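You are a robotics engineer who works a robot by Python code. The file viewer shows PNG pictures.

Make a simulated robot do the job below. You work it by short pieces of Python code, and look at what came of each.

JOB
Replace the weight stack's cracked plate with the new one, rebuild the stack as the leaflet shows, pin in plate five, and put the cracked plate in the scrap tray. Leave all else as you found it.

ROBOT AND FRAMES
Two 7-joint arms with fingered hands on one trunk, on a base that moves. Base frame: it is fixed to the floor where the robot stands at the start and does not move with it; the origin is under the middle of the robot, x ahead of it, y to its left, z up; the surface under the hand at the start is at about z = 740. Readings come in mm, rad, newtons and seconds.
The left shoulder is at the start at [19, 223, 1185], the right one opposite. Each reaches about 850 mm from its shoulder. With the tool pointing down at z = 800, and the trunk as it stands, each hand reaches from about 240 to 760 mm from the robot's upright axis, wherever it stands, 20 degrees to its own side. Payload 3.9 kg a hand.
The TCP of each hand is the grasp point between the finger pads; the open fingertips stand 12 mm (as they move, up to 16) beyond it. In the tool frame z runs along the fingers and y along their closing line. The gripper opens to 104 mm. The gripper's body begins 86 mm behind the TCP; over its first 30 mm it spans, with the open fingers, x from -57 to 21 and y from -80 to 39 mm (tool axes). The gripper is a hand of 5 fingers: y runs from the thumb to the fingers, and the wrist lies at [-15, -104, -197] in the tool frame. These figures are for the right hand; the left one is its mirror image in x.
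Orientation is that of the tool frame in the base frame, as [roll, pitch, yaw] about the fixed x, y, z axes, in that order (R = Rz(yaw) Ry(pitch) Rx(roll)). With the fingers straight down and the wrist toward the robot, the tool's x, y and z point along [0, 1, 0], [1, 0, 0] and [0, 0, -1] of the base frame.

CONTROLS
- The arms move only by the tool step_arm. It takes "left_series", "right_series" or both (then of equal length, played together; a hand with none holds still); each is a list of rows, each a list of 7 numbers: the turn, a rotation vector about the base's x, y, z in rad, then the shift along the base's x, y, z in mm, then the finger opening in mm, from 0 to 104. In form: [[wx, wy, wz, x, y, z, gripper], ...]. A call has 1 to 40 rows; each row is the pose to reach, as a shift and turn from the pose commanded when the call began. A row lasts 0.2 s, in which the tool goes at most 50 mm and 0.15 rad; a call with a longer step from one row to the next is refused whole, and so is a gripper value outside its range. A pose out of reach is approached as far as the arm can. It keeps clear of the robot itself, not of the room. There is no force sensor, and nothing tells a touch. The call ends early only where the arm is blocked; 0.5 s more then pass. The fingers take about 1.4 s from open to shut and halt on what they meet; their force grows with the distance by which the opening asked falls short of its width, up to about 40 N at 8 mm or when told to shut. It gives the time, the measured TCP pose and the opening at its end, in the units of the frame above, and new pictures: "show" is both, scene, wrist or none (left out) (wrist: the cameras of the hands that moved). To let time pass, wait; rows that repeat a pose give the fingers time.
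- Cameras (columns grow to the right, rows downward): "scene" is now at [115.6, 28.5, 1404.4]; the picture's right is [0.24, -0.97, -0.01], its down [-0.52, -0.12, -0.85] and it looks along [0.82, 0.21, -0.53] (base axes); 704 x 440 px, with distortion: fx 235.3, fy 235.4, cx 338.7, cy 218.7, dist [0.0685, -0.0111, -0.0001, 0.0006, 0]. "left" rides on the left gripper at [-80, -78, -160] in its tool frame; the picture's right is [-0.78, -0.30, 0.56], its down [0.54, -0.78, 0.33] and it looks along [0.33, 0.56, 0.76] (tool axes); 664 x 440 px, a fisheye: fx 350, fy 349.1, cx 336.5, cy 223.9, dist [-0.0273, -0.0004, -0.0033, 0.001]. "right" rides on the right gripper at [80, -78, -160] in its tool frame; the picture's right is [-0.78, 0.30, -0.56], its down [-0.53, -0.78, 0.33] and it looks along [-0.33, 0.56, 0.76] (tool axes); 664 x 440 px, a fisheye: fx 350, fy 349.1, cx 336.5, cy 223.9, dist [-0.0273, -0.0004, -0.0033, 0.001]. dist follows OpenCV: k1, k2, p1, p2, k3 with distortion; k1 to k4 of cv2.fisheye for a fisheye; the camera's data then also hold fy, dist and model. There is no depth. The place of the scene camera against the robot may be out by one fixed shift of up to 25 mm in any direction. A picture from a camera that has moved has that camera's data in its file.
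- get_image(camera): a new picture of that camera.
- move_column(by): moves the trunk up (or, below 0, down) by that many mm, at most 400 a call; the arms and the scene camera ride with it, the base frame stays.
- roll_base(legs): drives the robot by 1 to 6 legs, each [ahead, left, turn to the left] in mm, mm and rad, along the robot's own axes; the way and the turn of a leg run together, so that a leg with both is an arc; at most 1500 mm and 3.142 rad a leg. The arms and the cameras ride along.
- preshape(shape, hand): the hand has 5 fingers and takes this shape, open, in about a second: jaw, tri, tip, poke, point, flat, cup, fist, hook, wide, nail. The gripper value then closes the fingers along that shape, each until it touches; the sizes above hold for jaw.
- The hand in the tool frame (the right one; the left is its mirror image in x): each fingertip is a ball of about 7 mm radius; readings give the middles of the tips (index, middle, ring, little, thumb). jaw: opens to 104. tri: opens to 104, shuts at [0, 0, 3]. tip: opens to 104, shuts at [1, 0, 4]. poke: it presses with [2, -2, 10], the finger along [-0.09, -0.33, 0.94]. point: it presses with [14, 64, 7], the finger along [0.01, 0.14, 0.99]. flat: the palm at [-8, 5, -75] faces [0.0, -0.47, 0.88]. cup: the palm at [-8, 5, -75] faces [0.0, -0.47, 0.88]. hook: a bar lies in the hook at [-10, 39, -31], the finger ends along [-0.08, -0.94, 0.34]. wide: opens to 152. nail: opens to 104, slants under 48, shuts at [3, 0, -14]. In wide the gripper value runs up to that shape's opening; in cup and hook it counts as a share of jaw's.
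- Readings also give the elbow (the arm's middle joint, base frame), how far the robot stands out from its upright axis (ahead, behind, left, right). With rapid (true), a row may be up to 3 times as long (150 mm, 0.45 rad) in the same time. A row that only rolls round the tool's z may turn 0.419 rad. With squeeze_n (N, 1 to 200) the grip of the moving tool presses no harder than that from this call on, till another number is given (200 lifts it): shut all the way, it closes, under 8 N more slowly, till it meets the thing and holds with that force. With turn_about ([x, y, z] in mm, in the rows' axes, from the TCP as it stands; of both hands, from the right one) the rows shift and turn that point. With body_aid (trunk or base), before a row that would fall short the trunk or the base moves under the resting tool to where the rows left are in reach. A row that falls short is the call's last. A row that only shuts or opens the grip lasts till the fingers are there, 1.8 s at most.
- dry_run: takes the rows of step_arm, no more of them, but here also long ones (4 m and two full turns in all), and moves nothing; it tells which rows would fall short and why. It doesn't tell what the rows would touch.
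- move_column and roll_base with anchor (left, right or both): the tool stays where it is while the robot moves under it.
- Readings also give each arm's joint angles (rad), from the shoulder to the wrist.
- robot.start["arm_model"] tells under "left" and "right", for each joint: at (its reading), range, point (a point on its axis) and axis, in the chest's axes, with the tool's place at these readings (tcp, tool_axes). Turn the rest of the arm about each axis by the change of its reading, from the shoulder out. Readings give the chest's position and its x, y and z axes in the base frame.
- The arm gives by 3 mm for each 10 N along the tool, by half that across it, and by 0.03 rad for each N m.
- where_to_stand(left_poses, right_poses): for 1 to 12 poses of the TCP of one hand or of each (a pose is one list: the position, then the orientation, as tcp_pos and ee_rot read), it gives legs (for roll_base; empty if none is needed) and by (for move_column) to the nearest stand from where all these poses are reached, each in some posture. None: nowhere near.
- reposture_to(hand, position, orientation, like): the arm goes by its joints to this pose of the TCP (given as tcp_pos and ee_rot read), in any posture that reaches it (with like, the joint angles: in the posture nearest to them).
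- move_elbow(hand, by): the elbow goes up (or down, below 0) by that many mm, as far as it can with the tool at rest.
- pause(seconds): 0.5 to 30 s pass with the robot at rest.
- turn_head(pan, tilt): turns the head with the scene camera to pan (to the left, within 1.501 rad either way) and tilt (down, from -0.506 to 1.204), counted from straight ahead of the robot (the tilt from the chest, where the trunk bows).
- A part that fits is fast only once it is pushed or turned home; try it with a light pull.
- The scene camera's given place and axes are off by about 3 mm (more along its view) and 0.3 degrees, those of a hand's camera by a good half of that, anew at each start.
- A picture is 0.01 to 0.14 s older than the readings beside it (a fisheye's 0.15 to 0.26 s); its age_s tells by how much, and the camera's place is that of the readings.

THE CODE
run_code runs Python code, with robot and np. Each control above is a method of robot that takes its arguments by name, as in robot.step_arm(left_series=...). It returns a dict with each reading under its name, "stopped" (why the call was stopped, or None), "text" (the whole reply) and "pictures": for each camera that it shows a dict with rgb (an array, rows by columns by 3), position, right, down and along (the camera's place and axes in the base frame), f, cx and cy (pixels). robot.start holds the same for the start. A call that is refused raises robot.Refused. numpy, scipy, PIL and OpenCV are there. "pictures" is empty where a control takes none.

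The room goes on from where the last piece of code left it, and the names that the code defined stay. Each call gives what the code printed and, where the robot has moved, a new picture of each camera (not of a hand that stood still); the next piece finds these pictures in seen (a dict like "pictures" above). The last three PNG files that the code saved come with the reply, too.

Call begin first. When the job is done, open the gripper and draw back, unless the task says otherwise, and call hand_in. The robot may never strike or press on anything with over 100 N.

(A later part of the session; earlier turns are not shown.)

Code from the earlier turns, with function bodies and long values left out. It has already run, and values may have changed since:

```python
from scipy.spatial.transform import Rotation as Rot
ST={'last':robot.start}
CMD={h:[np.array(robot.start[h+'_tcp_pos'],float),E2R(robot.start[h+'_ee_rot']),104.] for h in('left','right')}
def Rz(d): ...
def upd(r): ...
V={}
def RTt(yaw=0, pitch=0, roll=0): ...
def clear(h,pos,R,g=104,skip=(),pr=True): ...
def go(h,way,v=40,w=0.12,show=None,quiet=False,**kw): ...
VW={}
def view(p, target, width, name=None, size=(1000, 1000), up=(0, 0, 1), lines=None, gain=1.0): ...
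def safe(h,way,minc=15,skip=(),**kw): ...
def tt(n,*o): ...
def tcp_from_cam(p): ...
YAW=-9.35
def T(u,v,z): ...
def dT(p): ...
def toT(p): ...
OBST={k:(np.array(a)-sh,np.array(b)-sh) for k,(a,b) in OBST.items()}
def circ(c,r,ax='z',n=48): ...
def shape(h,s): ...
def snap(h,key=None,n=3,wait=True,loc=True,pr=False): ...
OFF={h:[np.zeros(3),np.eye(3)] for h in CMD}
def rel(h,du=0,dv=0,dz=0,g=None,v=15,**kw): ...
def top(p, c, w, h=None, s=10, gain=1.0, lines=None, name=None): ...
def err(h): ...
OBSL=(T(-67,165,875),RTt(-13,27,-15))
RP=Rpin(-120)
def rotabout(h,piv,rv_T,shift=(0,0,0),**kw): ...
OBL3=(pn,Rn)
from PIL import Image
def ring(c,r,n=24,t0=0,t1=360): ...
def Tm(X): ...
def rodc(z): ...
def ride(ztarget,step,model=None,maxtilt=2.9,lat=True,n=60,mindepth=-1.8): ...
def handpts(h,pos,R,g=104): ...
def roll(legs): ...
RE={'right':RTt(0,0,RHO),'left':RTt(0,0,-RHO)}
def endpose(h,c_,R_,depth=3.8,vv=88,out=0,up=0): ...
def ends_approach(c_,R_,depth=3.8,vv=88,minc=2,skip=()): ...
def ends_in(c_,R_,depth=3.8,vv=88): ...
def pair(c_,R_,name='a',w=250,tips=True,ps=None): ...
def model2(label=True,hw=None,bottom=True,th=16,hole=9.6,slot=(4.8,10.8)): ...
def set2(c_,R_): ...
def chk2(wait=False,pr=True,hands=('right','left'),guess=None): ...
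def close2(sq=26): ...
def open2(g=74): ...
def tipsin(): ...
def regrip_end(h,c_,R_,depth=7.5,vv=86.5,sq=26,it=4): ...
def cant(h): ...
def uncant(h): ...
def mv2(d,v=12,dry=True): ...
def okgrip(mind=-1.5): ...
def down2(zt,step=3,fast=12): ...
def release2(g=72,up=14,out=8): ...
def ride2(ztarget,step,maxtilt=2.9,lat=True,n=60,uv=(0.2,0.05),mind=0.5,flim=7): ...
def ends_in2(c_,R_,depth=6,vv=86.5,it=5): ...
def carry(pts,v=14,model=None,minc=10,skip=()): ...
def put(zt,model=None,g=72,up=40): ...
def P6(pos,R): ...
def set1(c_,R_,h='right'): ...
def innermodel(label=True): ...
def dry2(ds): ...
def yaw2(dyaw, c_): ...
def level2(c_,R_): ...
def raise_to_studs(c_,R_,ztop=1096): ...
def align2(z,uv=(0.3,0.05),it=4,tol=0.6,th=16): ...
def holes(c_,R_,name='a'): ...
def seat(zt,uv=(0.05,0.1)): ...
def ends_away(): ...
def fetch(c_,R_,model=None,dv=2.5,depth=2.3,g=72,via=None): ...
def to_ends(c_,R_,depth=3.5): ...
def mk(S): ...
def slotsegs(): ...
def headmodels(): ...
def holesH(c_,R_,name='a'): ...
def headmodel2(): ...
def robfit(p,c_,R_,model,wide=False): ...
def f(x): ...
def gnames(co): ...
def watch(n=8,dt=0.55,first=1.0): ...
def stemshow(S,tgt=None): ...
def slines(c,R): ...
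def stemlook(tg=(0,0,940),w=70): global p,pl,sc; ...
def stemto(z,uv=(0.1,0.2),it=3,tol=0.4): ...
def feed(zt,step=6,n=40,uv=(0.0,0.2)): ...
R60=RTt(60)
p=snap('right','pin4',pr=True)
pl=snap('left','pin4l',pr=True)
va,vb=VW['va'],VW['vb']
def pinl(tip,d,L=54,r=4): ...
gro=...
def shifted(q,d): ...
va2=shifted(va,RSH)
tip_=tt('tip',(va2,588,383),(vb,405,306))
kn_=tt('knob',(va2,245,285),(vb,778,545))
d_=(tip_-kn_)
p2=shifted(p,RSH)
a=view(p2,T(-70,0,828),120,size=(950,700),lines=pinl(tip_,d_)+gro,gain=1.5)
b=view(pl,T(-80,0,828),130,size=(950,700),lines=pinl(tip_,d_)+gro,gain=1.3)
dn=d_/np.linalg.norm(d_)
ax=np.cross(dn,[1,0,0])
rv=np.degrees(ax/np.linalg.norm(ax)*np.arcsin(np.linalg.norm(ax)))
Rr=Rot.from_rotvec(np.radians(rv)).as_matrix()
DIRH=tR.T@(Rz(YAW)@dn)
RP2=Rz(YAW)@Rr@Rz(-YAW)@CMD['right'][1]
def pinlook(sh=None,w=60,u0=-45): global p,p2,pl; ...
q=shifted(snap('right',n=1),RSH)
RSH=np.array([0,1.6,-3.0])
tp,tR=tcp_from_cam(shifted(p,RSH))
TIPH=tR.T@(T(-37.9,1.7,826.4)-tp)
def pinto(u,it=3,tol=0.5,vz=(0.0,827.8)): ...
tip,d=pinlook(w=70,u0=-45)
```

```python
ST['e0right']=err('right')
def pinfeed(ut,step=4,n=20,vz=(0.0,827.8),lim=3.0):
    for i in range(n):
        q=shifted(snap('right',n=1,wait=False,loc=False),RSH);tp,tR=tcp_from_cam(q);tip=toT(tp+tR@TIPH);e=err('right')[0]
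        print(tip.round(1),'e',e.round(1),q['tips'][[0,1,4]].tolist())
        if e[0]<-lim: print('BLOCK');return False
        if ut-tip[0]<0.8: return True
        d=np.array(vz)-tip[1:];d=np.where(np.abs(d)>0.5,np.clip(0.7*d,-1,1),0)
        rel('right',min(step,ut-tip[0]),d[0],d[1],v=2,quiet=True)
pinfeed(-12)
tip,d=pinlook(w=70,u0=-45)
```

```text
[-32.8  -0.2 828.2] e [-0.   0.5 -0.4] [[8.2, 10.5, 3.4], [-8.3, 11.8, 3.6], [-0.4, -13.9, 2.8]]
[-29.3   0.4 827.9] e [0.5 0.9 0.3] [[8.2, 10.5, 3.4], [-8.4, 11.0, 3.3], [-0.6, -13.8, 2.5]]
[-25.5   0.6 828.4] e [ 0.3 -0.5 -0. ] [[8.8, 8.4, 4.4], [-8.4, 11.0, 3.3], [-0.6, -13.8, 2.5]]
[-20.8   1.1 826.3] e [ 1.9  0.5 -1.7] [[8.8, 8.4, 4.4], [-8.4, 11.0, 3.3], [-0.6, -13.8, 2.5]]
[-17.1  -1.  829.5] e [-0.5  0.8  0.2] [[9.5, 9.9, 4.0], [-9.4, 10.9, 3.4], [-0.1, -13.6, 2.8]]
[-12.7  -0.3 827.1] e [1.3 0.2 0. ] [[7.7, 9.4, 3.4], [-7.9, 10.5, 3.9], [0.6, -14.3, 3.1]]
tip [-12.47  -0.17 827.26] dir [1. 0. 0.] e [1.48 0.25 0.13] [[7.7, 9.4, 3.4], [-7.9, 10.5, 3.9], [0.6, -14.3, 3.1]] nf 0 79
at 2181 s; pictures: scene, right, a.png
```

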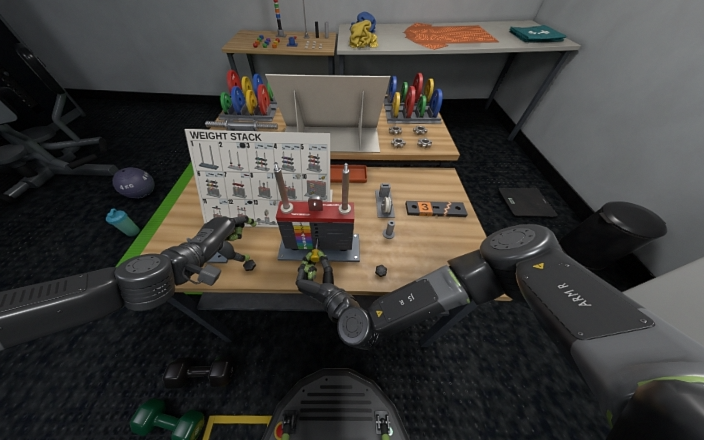

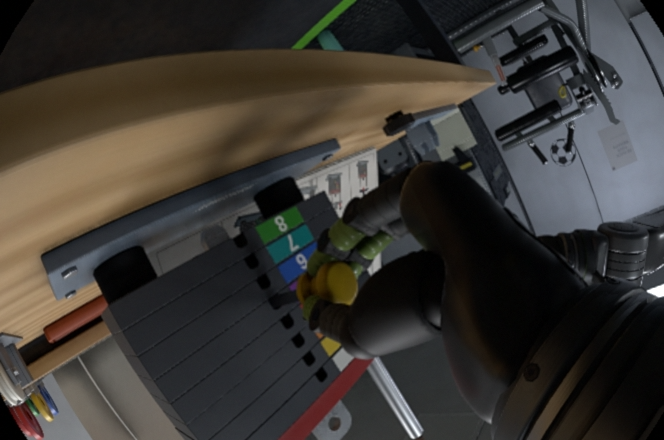

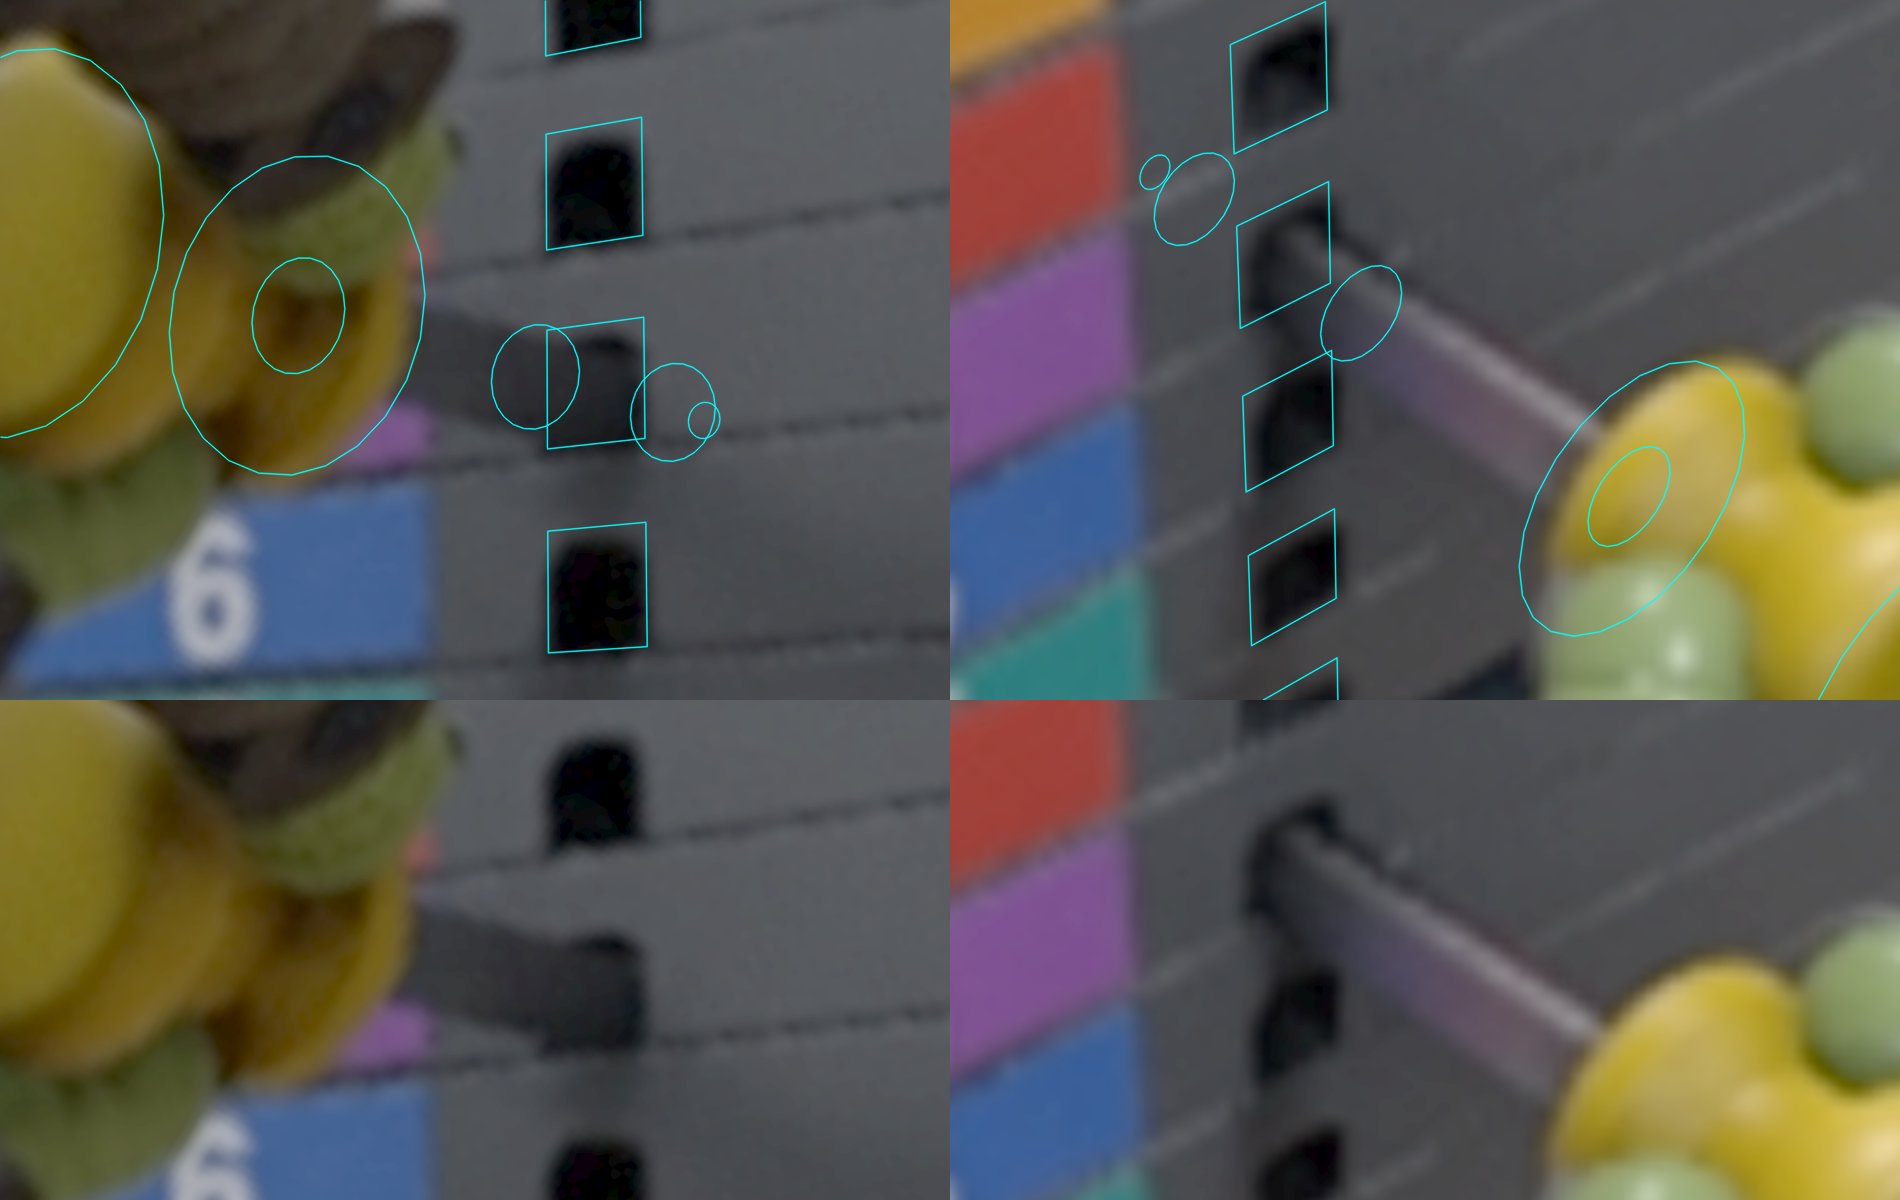

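```python
pinfeed(22,vz=(0.2,827.2))
tip,d=pinlook(w=70,u0=-40)
```

```text
[-12.5  -0.2 827.3] e [1.5 0.2 0.1] [[7.7, 9.4, 3.4], [-7.9, 10.5, 3.9], [0.6, -14.3, 3.1]]
[ -8.5   0.6 826.8] e [ 2.6  1.4 -0.5] [[7.7, 9.4, 3.4], [-7.9, 10.5, 3.9], [0.1, -14.1, 3.1]]
[ -5.4   1.  827.6] e [0.6 0.4 0.1] [[7.7, 9.4, 3.4], [-9.2, 11.7, 3.9], [0.1, -14.1, 3.1]]
[ -0.4  -0.  827. ] e [ 1.1  0.6 -1.1] [[7.7, 9.4, 3.4], [-9.2, 11.7, 3.9], [0.1, -14.1, 3.1]]
[  1.3   0.7 827.1] e [-1.2  1.   0.8] [[7.7, 9.4, 3.4], [-9.2, 11.7, 3.9], [0.1, -14.1, 3.1]]
[  8.   -0.4 826.8] e [-0.1  1.5  1.3] [[7.7, 9.4, 3.4], [-9.2, 11.7, 3.9], [0.1, -14.1, 3.1]]
[  9.   -0.6 828.1] e [-1.2  0.4  0.2] [[7.7, 9.4, 3.4], [-9.0, 10.5, 3.0], [-0.6, -13.9, 2.7]]
[ 14.3   1.8 827.1] e [0.9 0.6 0.7] [[7.7, 9.4, 3.4], [-9.0, 10.5, 3.0], [-0.6, -13.9, 2.7]]
[ 18.2   0.1 828.2] e [0.  1.8 2.2] [[7.7, 9.4, 3.4], [-9.0, 10.5, 3.0], [-0.6, -13.9, 2.7]]
[ 22.1  -1.  828.2] e [0.  0.1 0.5] [[7.7, 9.4, 3.4], [-9.0, 10.5, 3.0], [-0.6, -13.9, 2.7]]
tip [ 22.26  -1.06 828.2 ] dir [1.   0.   0.01] e [0.26 0.07 0.46] [[7.7, 9.4, 3.4], [-9.0, 10.5, 3.0], [-0.6, -13.9, 2.7]] nf 0 79
at 2189 s; pictures: scene, right, a.png
```

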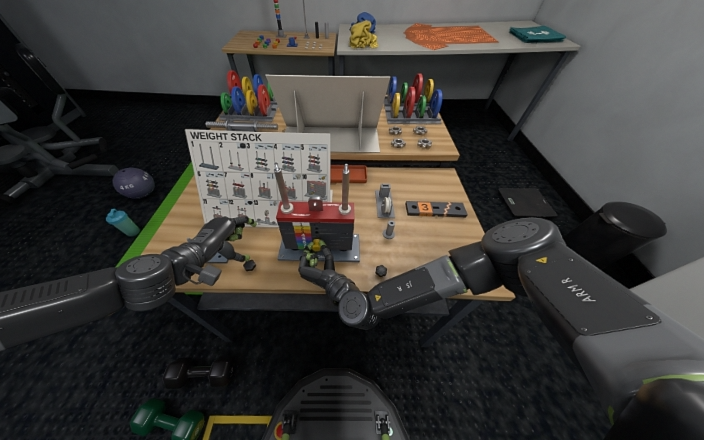

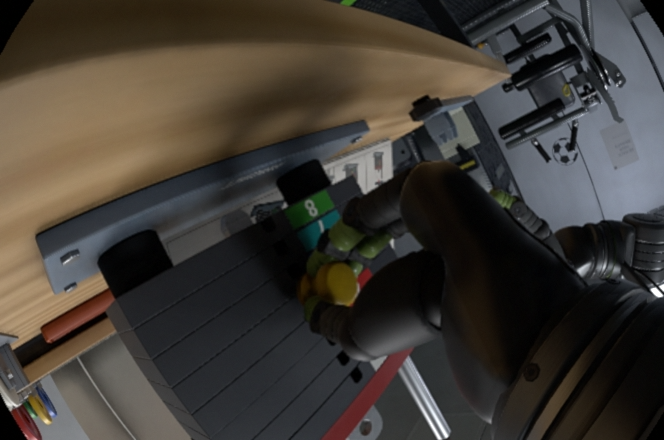

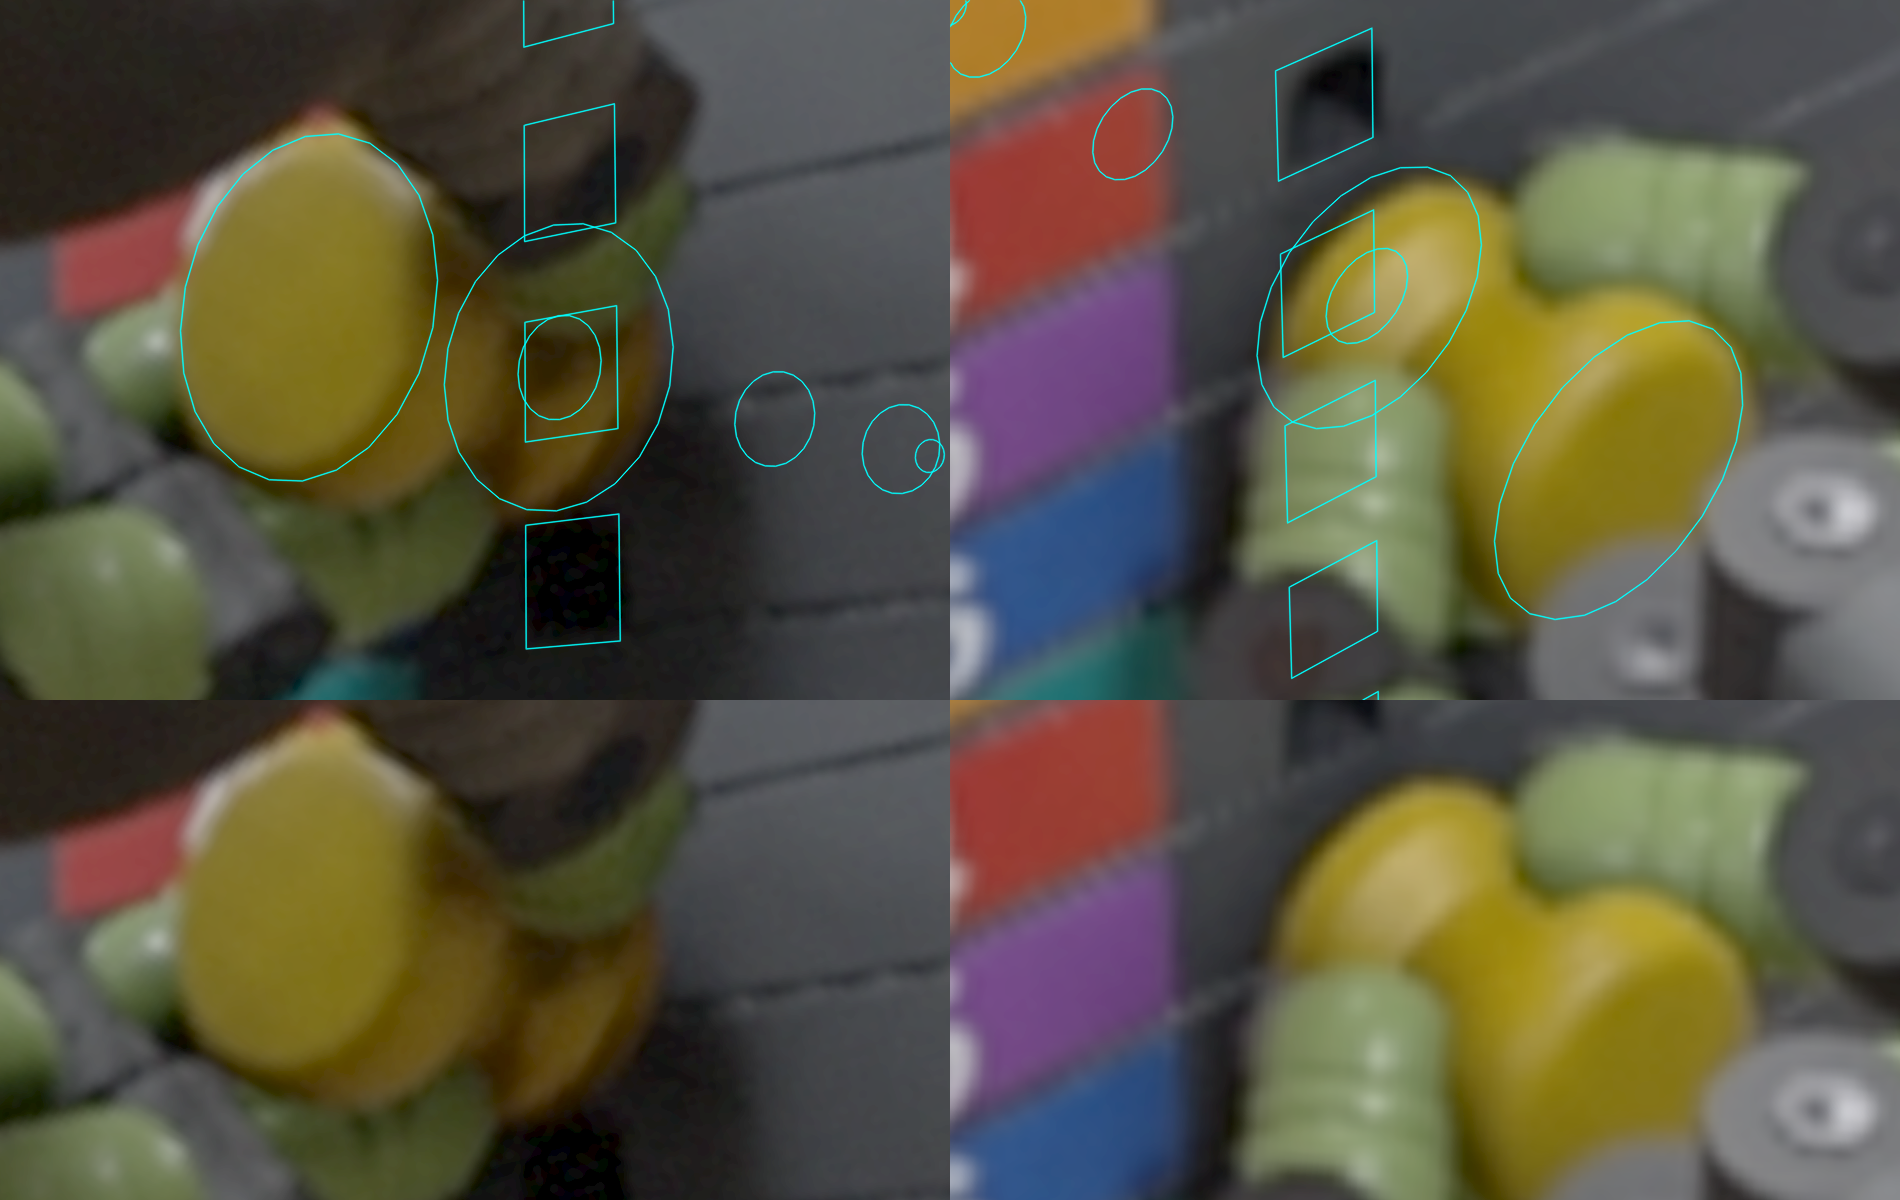

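```python
pinfeed(34,step=2.5,n=6,vz=(0.2,827.5),lim=4.0)
tip,d=pinlook(w=70,u0=-40)
```

```text
[ 22.3  -1.1 828.2] e [0.3 0.1 0.5] [[7.7, 9.4, 3.4], [-9.0, 10.5, 3.0], [-0.6, -13.9, 2.7]]
[ 25.4   0.9 826.6] e [1.5 1.4 1.2] [[7.9, 8.6, 3.0], [-8.7, 10.0, 2.2], [-0.9, -13.8, 1.9]]
[ 27.8  -0.2 826. ] e [-0.1  0.8  1.2] [[7.9, 8.6, 3.0], [-8.9, 11.1, 2.6], [-0.9, -13.8, 1.9]]
[ 27.5   0.2 826.8] e [-2.2  0.7  0.7] [[9.5, 9.1, 2.6], [-8.9, 11.1, 2.6], [-0.8, -14.3, 1.3]]
[ 27.8   0.6 827. ] e [-3.9  1.4  0. ] [[9.5, 9.1, 2.6], [-9.0, 9.5, 3.7], [-0.8, -14.3, 1.3]]
[ 29.2  -0.4 827.8] e [-6.2  1.3 -0.3] [[9.5, 9.1, 2.6], [-9.0, 9.5, 3.7], [-0.8, -14.3, 1.3]]
BLOCK
tip [ 29.24  -0.42 827.82] dir [ 1.    0.01 -0.  ] e [-6.12  1.28 -0.27] [[9.5, 9.1, 2.6], [-8.2, 10.8, 2.9], [-0.8, -14.3, 1.3]] nf 0 79
at 2193 s; pictures: scene, right, a.png
```

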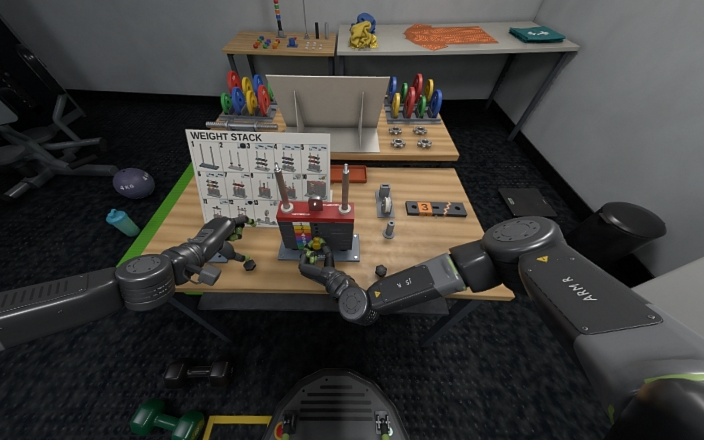

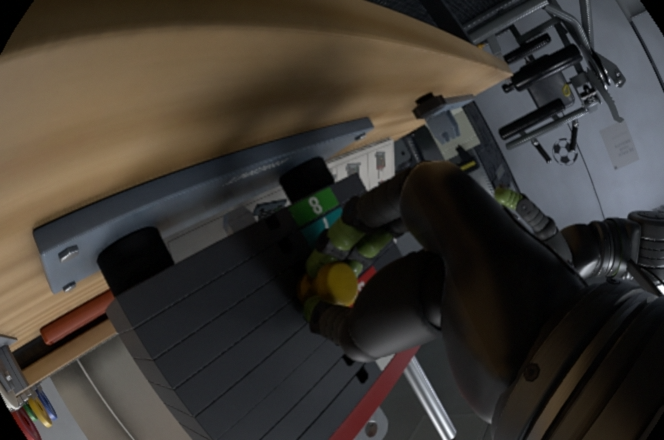

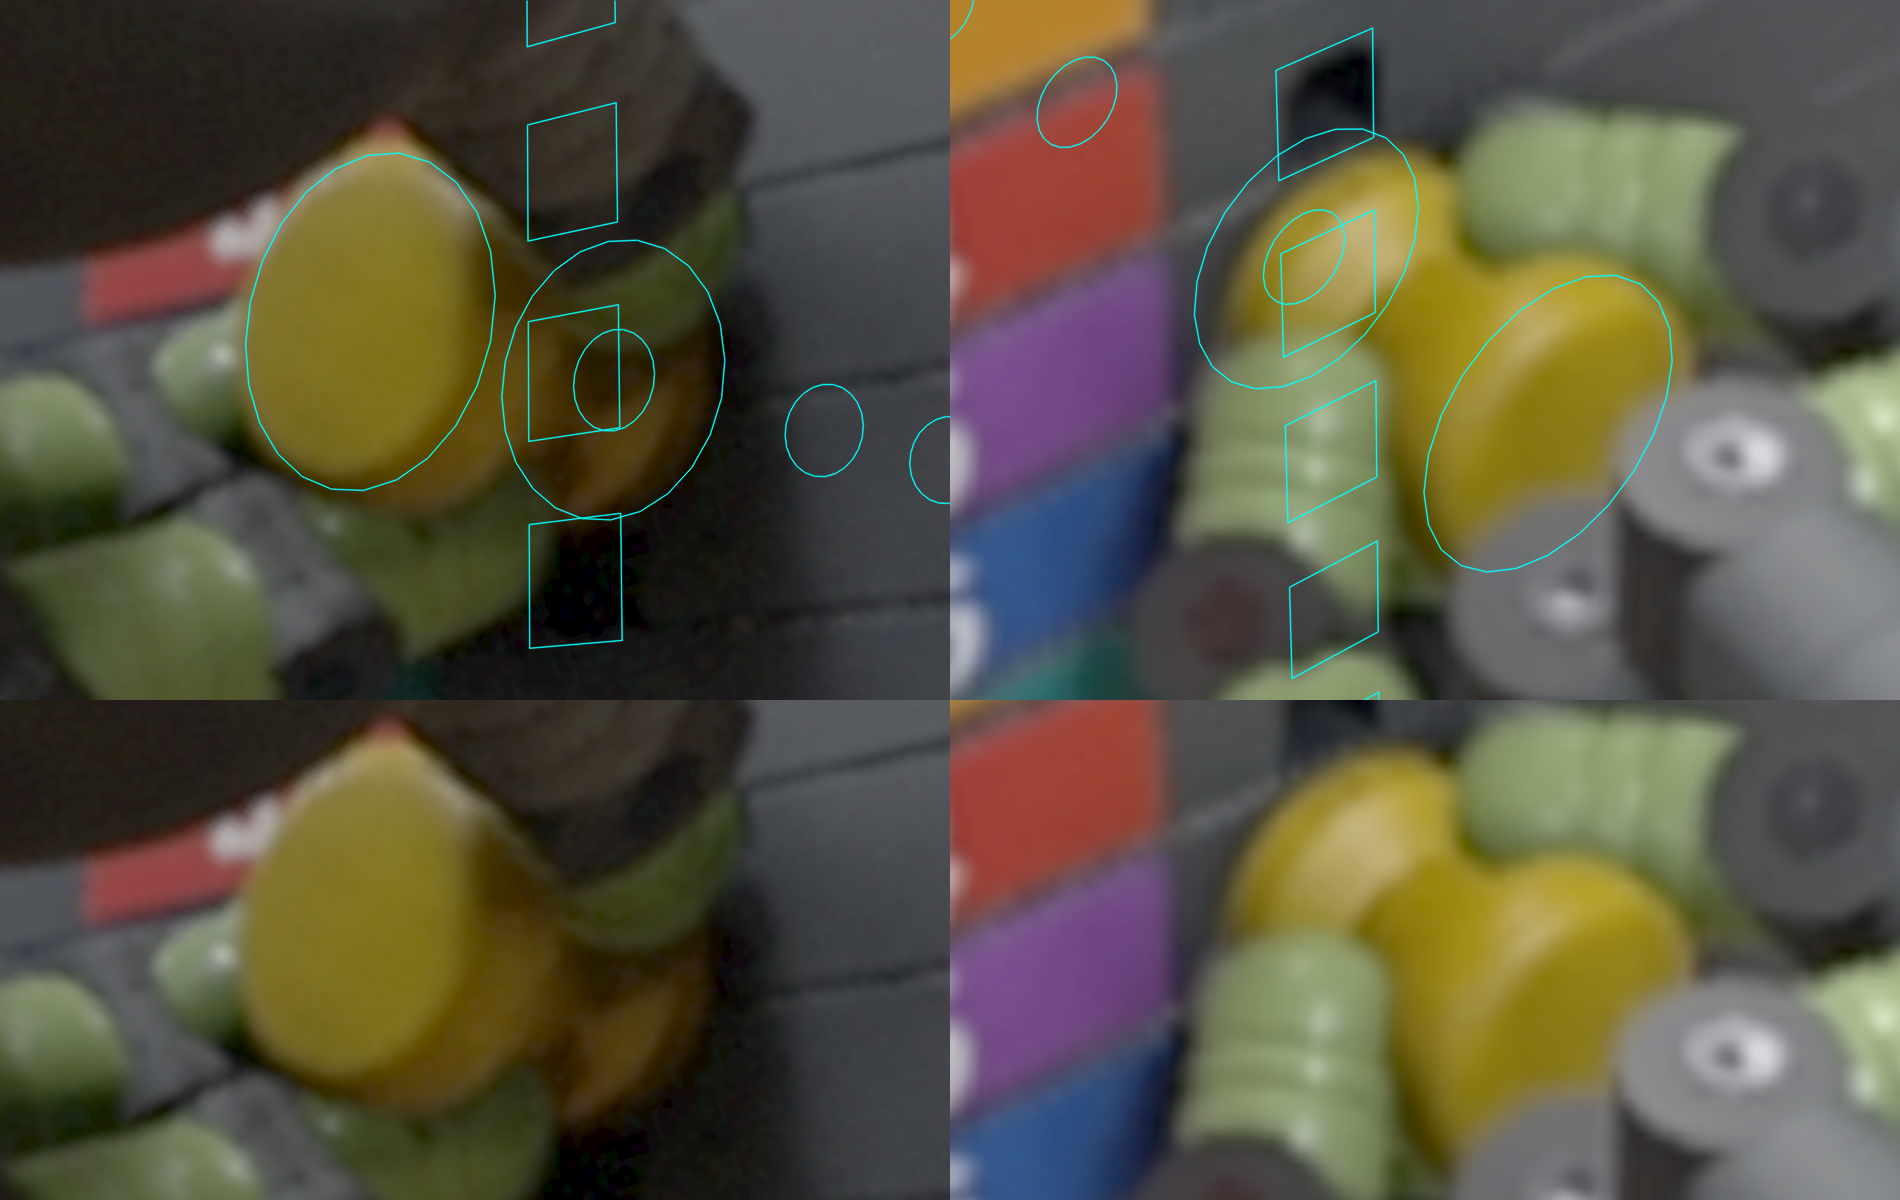

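```python
rel('right',-6,v=2,quiet=True);upd(robot.pause(seconds=0.5));print(err('right')[0])
go('right',[(None,None,46)],quiet=True);upd(robot.pause(seconds=0.6))
rel('right',-24,v=5,quiet=True);rel('right',-55,v=15,quiet=True)
OBST['pin']=(np.array([-58.,-13,815]),np.array([-28.,13,841]))
p=snap('right','pin_in');pl=snap('left','pin_inl',pr=True)
L_=[circ((-28.7,0,827.7),10.5,'u'),circ((-57,0,827.7),12,'u')]
a=view(shifted(p,RSH),T(-35,10,835),140,size=(950,800),gain=1.4);b=view(pl,T(-35,5,835),130,size=(950,800),lines=L_,gain=1.2)
Image.fromarray(np.hstack([a['out'],b['out']])).save('a.png')
```

```text
[-0.37  0.94 -0.17]
 snap left feat 79 cam [-66.92 167.3  874.76] read [-67.18 166.75 874.6 ] cmd [-67. 165. 875.]
at 2200 s; pictures: scene, right, a.png
```

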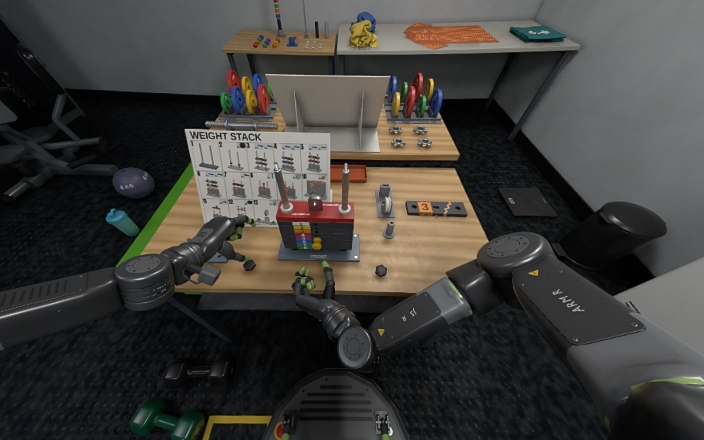

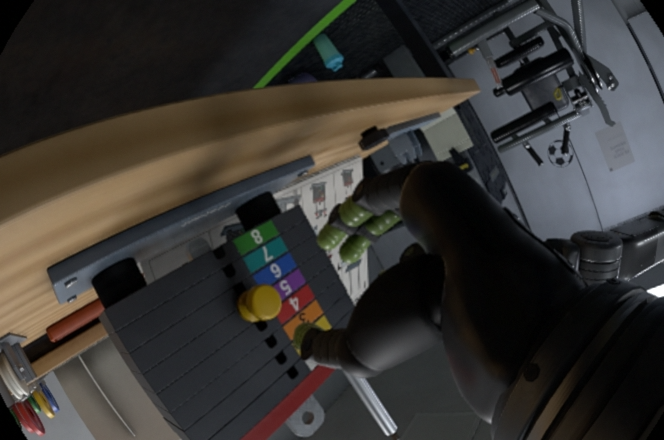

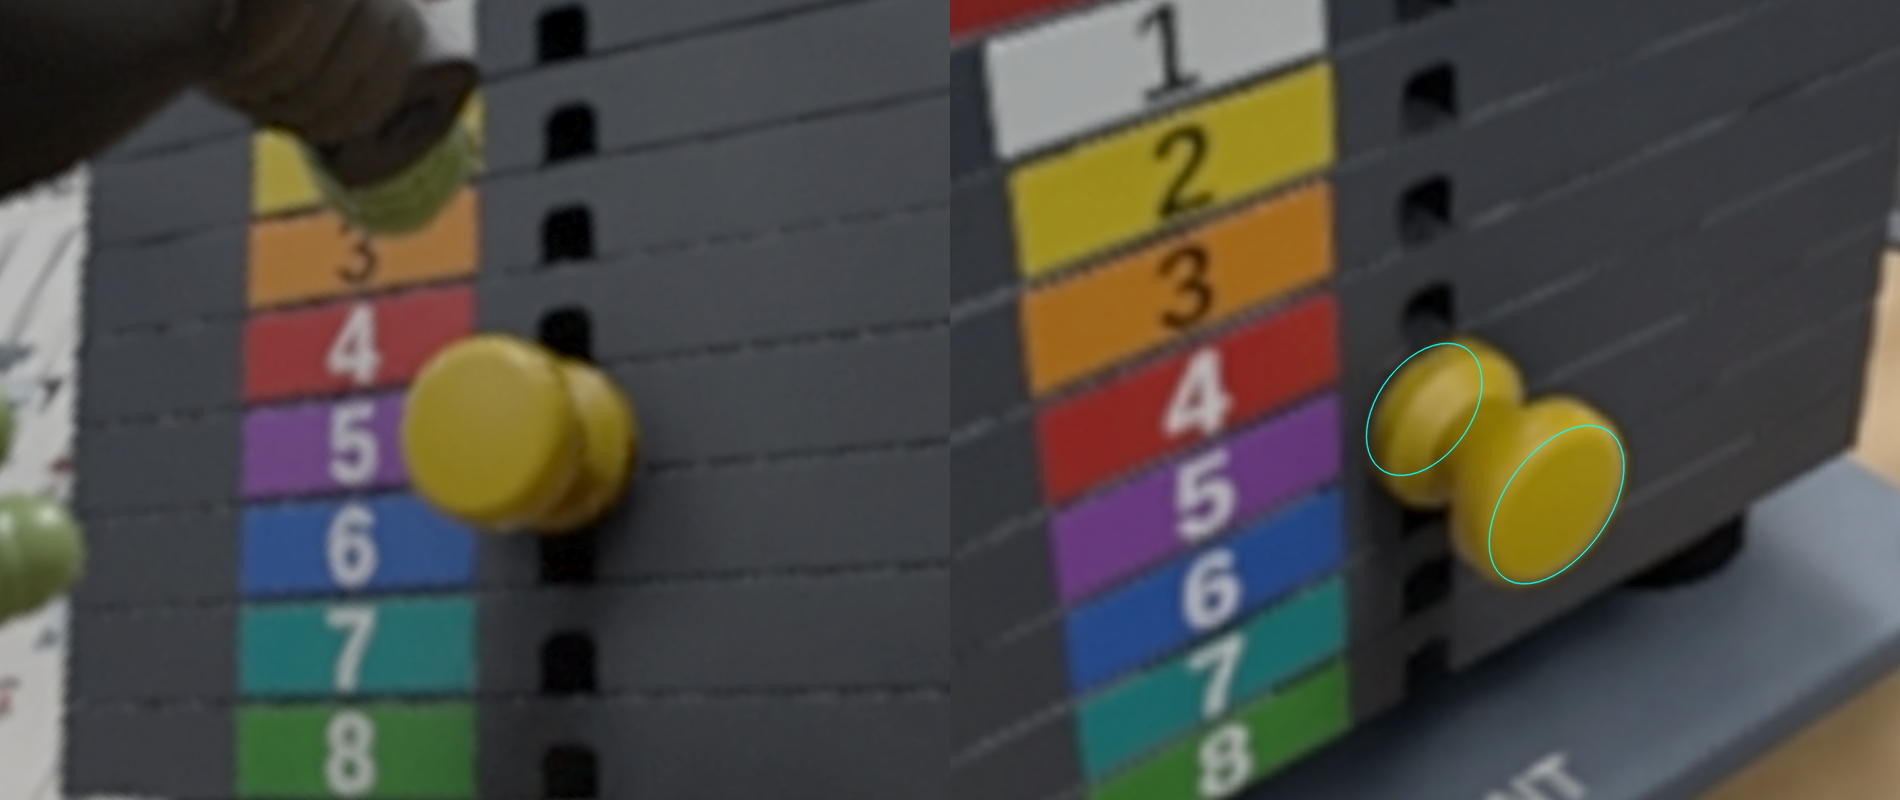

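```python
safe('right',[(T(-150,-60,860),RP,46),(T(-140,-150,900),R60,46),(T(-100,-210,1010),RTt(45),46),(T(30,-180,1100),RTt(35,24),46)],v=35,w=0.11)
OFF['left']=[np.zeros(3),np.eye(3)]
safe('left',[(T(-100,230,920),OBSL[1],72),(T(-70,373,900),RTt(0),72)],v=35)
shape('left','tri')
go('left',[(T(-33.5,373,830),RTt(0),85)],v=25)
pl=snap('left','bar1',pr=True)
for k in ('bar_grip0','bar_inhand','bar_table'): print(k,V[k]['hand'],toT(V[k]['ep']))
Image.fromarray(np.hstack([V[k]['rgb'] for k in ('bar_grip0','bar_inhand','bar_table')])).save('a.png')
```

```text
min clear 58 at [-128.21  -13.5   835.33]
clear {'table': (58, 7), 'pin': (59, 0)}
every row is in reach
right t 2206.9 T [  30.19 -178.42 1099.8 ] err [ 0.19  1.58 -0.2 ] rot [ 0.37  0.28 -0.14] g 45.7 q [ 1.43  0.94 -1.23  1.97  1.06 -0.84  0.57]
min clear 63 at [-72.5  175.83 882.5 ]
clear {}
left hand would fall short: row 2 (row 2: joint 5 at its end (1 is at the shoulder); short by 143.0 mm and 0.541 rad; another posture of the arm reaches the last pose; with body_aid the robot looks for a place from which the rows are in reach)
Traceback (most recent call last):
  File "code243", line 3, in <module>
    safe('left',[(T(-100,230,920),OBSL[1],72),(T(-70,373,900),RTt(0),72)],v=35)
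    ~~~~^^^^^^^^^^^^^^^^^^^^^^^^^^^^^^^^^^^^^^^^^^^^^^^^^^^^^^^^^^^^^^^^^^^^^^^
  File "code18", line 9, in safe
    if not dryok(h,way): raise RuntimeError('reach')
                         ^^^^^^^^^^^^^^^^^^^^^^^^^^^
RuntimeError: reach
at 2207 s; pictures: scene, right
```

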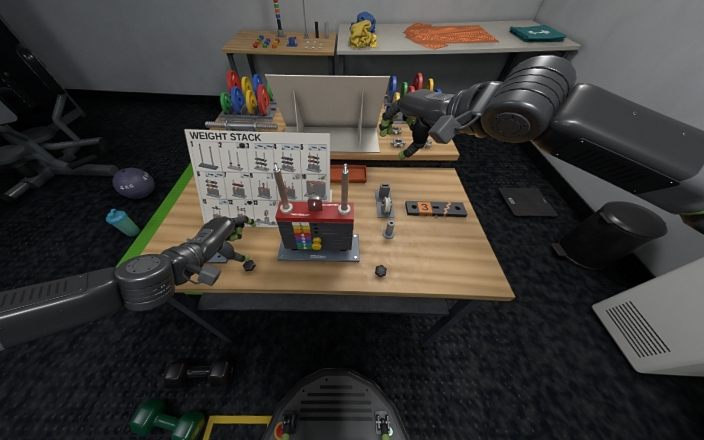

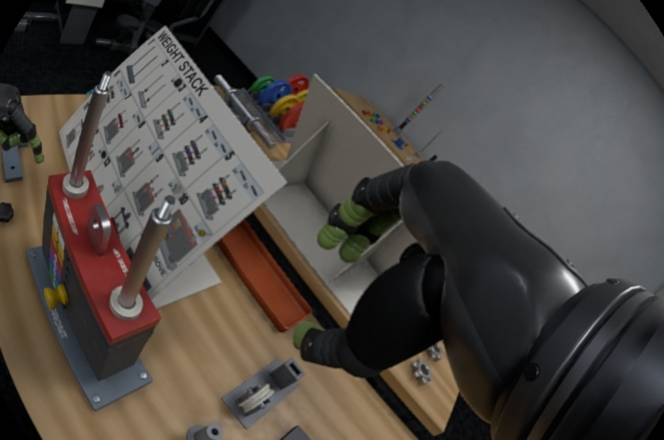

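```python
way=[(T(-50,185,990),OBL3[1],72),(T(-90,185,1010),RE['left'],72),(T(-90,280,980),RTt(0),72),(T(-60,373,900),RTt(0),72)]
safe('left',way,v=35)
shape('left','tri')
go('left',[(T(-33.5,373,830),RTt(0),85)],v=25)
pl=snap('left','bar1',pr=True)
for k in ('bar_grip0','bar_inhand','bar_table'): print(k,V[k]['hand'],toT(V[k]['ep']))
Image.fromarray(np.hstack([V[k]['rgb'] for k in ('bar_grip0','bar_inhand','bar_table')])).save('a.png')
```

```text
min clear 53 at [-64.87 167.5  889.38]
clear {'plates': (53, 0)}
every row is in reach
left t 2212.3 T [-61.34 375.67 899.9 ] err [-1.34  2.67 -0.1 ] rot [-0.11 -0.09 -0.03] g 74.7 q [ 0.34  1.34 -0.45  1.85  1.06 -0.91  0.46]
left t 2214.5 T [-37.9  374.87 830.8 ] err [-4.4   1.87  0.8 ] rot [-0.11 -0.09  0.08] g 86.1 q [ 0.36  1.15 -0.53  1.68  0.93 -0.85  0.38]
 snap left feat 45 cam [-35.97 374.39 829.43] read [-37.97 374.65 831.2 ] cmd [-33.5 373.  830. ]
bar_grip0 left [  12.15    0.44 1060.97]
bar_inhand left [  11.84   -0.34 1106.52]
bar_table left [-28.13 375.73 821.61]
at 2215 s; pictures: scene, left, a.png
```

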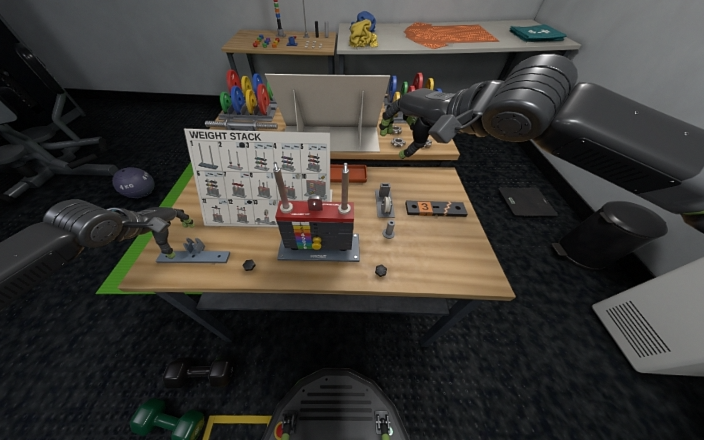

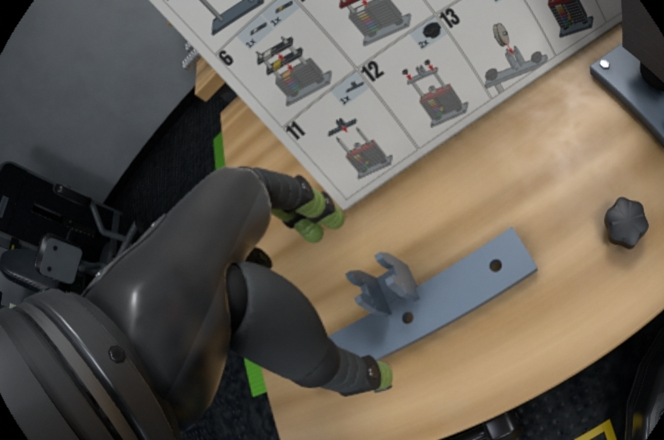

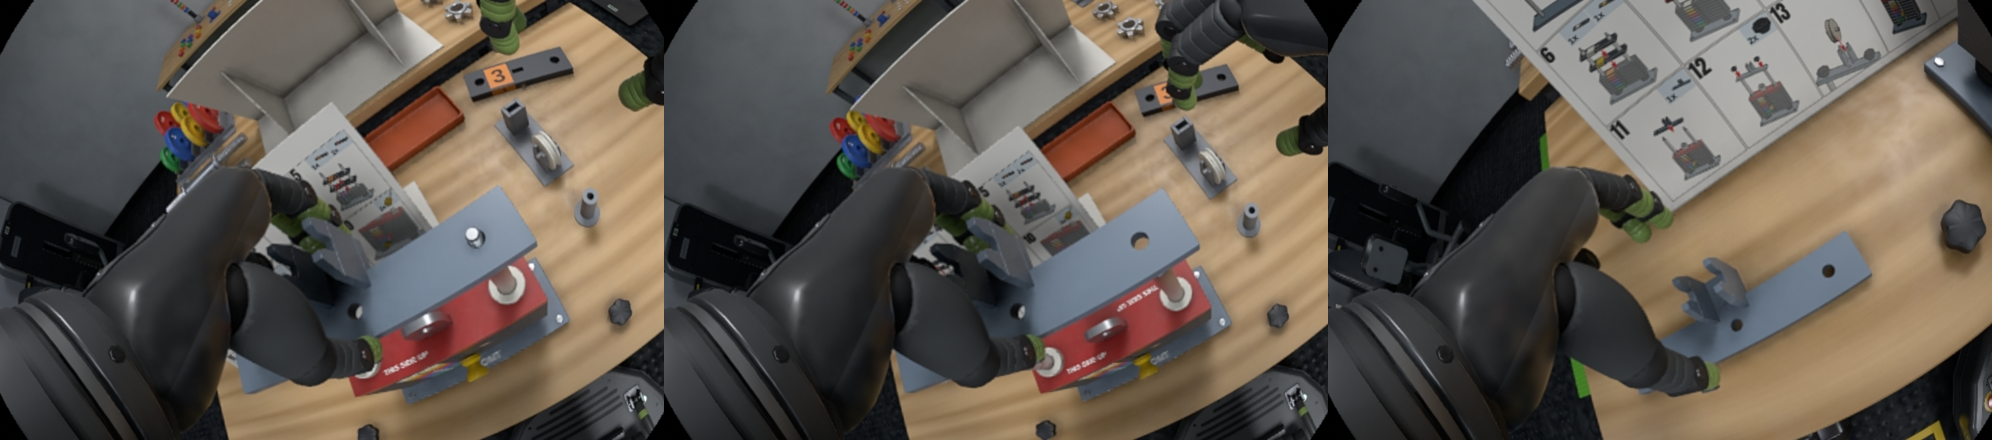

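```python
BC=np.array([-45,373,749.3])
def barl(c,R,hw=17.5,hl=100):
    g=lambda X:list(Tm(np.array(c)+np.array(X,float)@R.T))
    return [g([(-hw,hl,0),(hw,hl,0),(hw,-hl,0),(-hw,-hl,0),(-hw,hl,0)])]+[g(list(ring((0,s_,0),r_)[0])+[ring((0,s_,0),r_)[0][0]]) for s_,r_ in ((75,4.75),(0,4.2),(-75,4.75))]
a=top(pl,(-35,350,749.3),190,90,s=10,lines=barl(BC,Rz(0.6)))
b=top(V['bar_grip0'],(10,-23,1058),190,90,s=10,lines=barl((0.2,0.05,1058),np.eye(3)))
Image.fromarray(np.vstack([a,b])).save('a.png')
```

```text
at 2215 s; pictures: a.png
```

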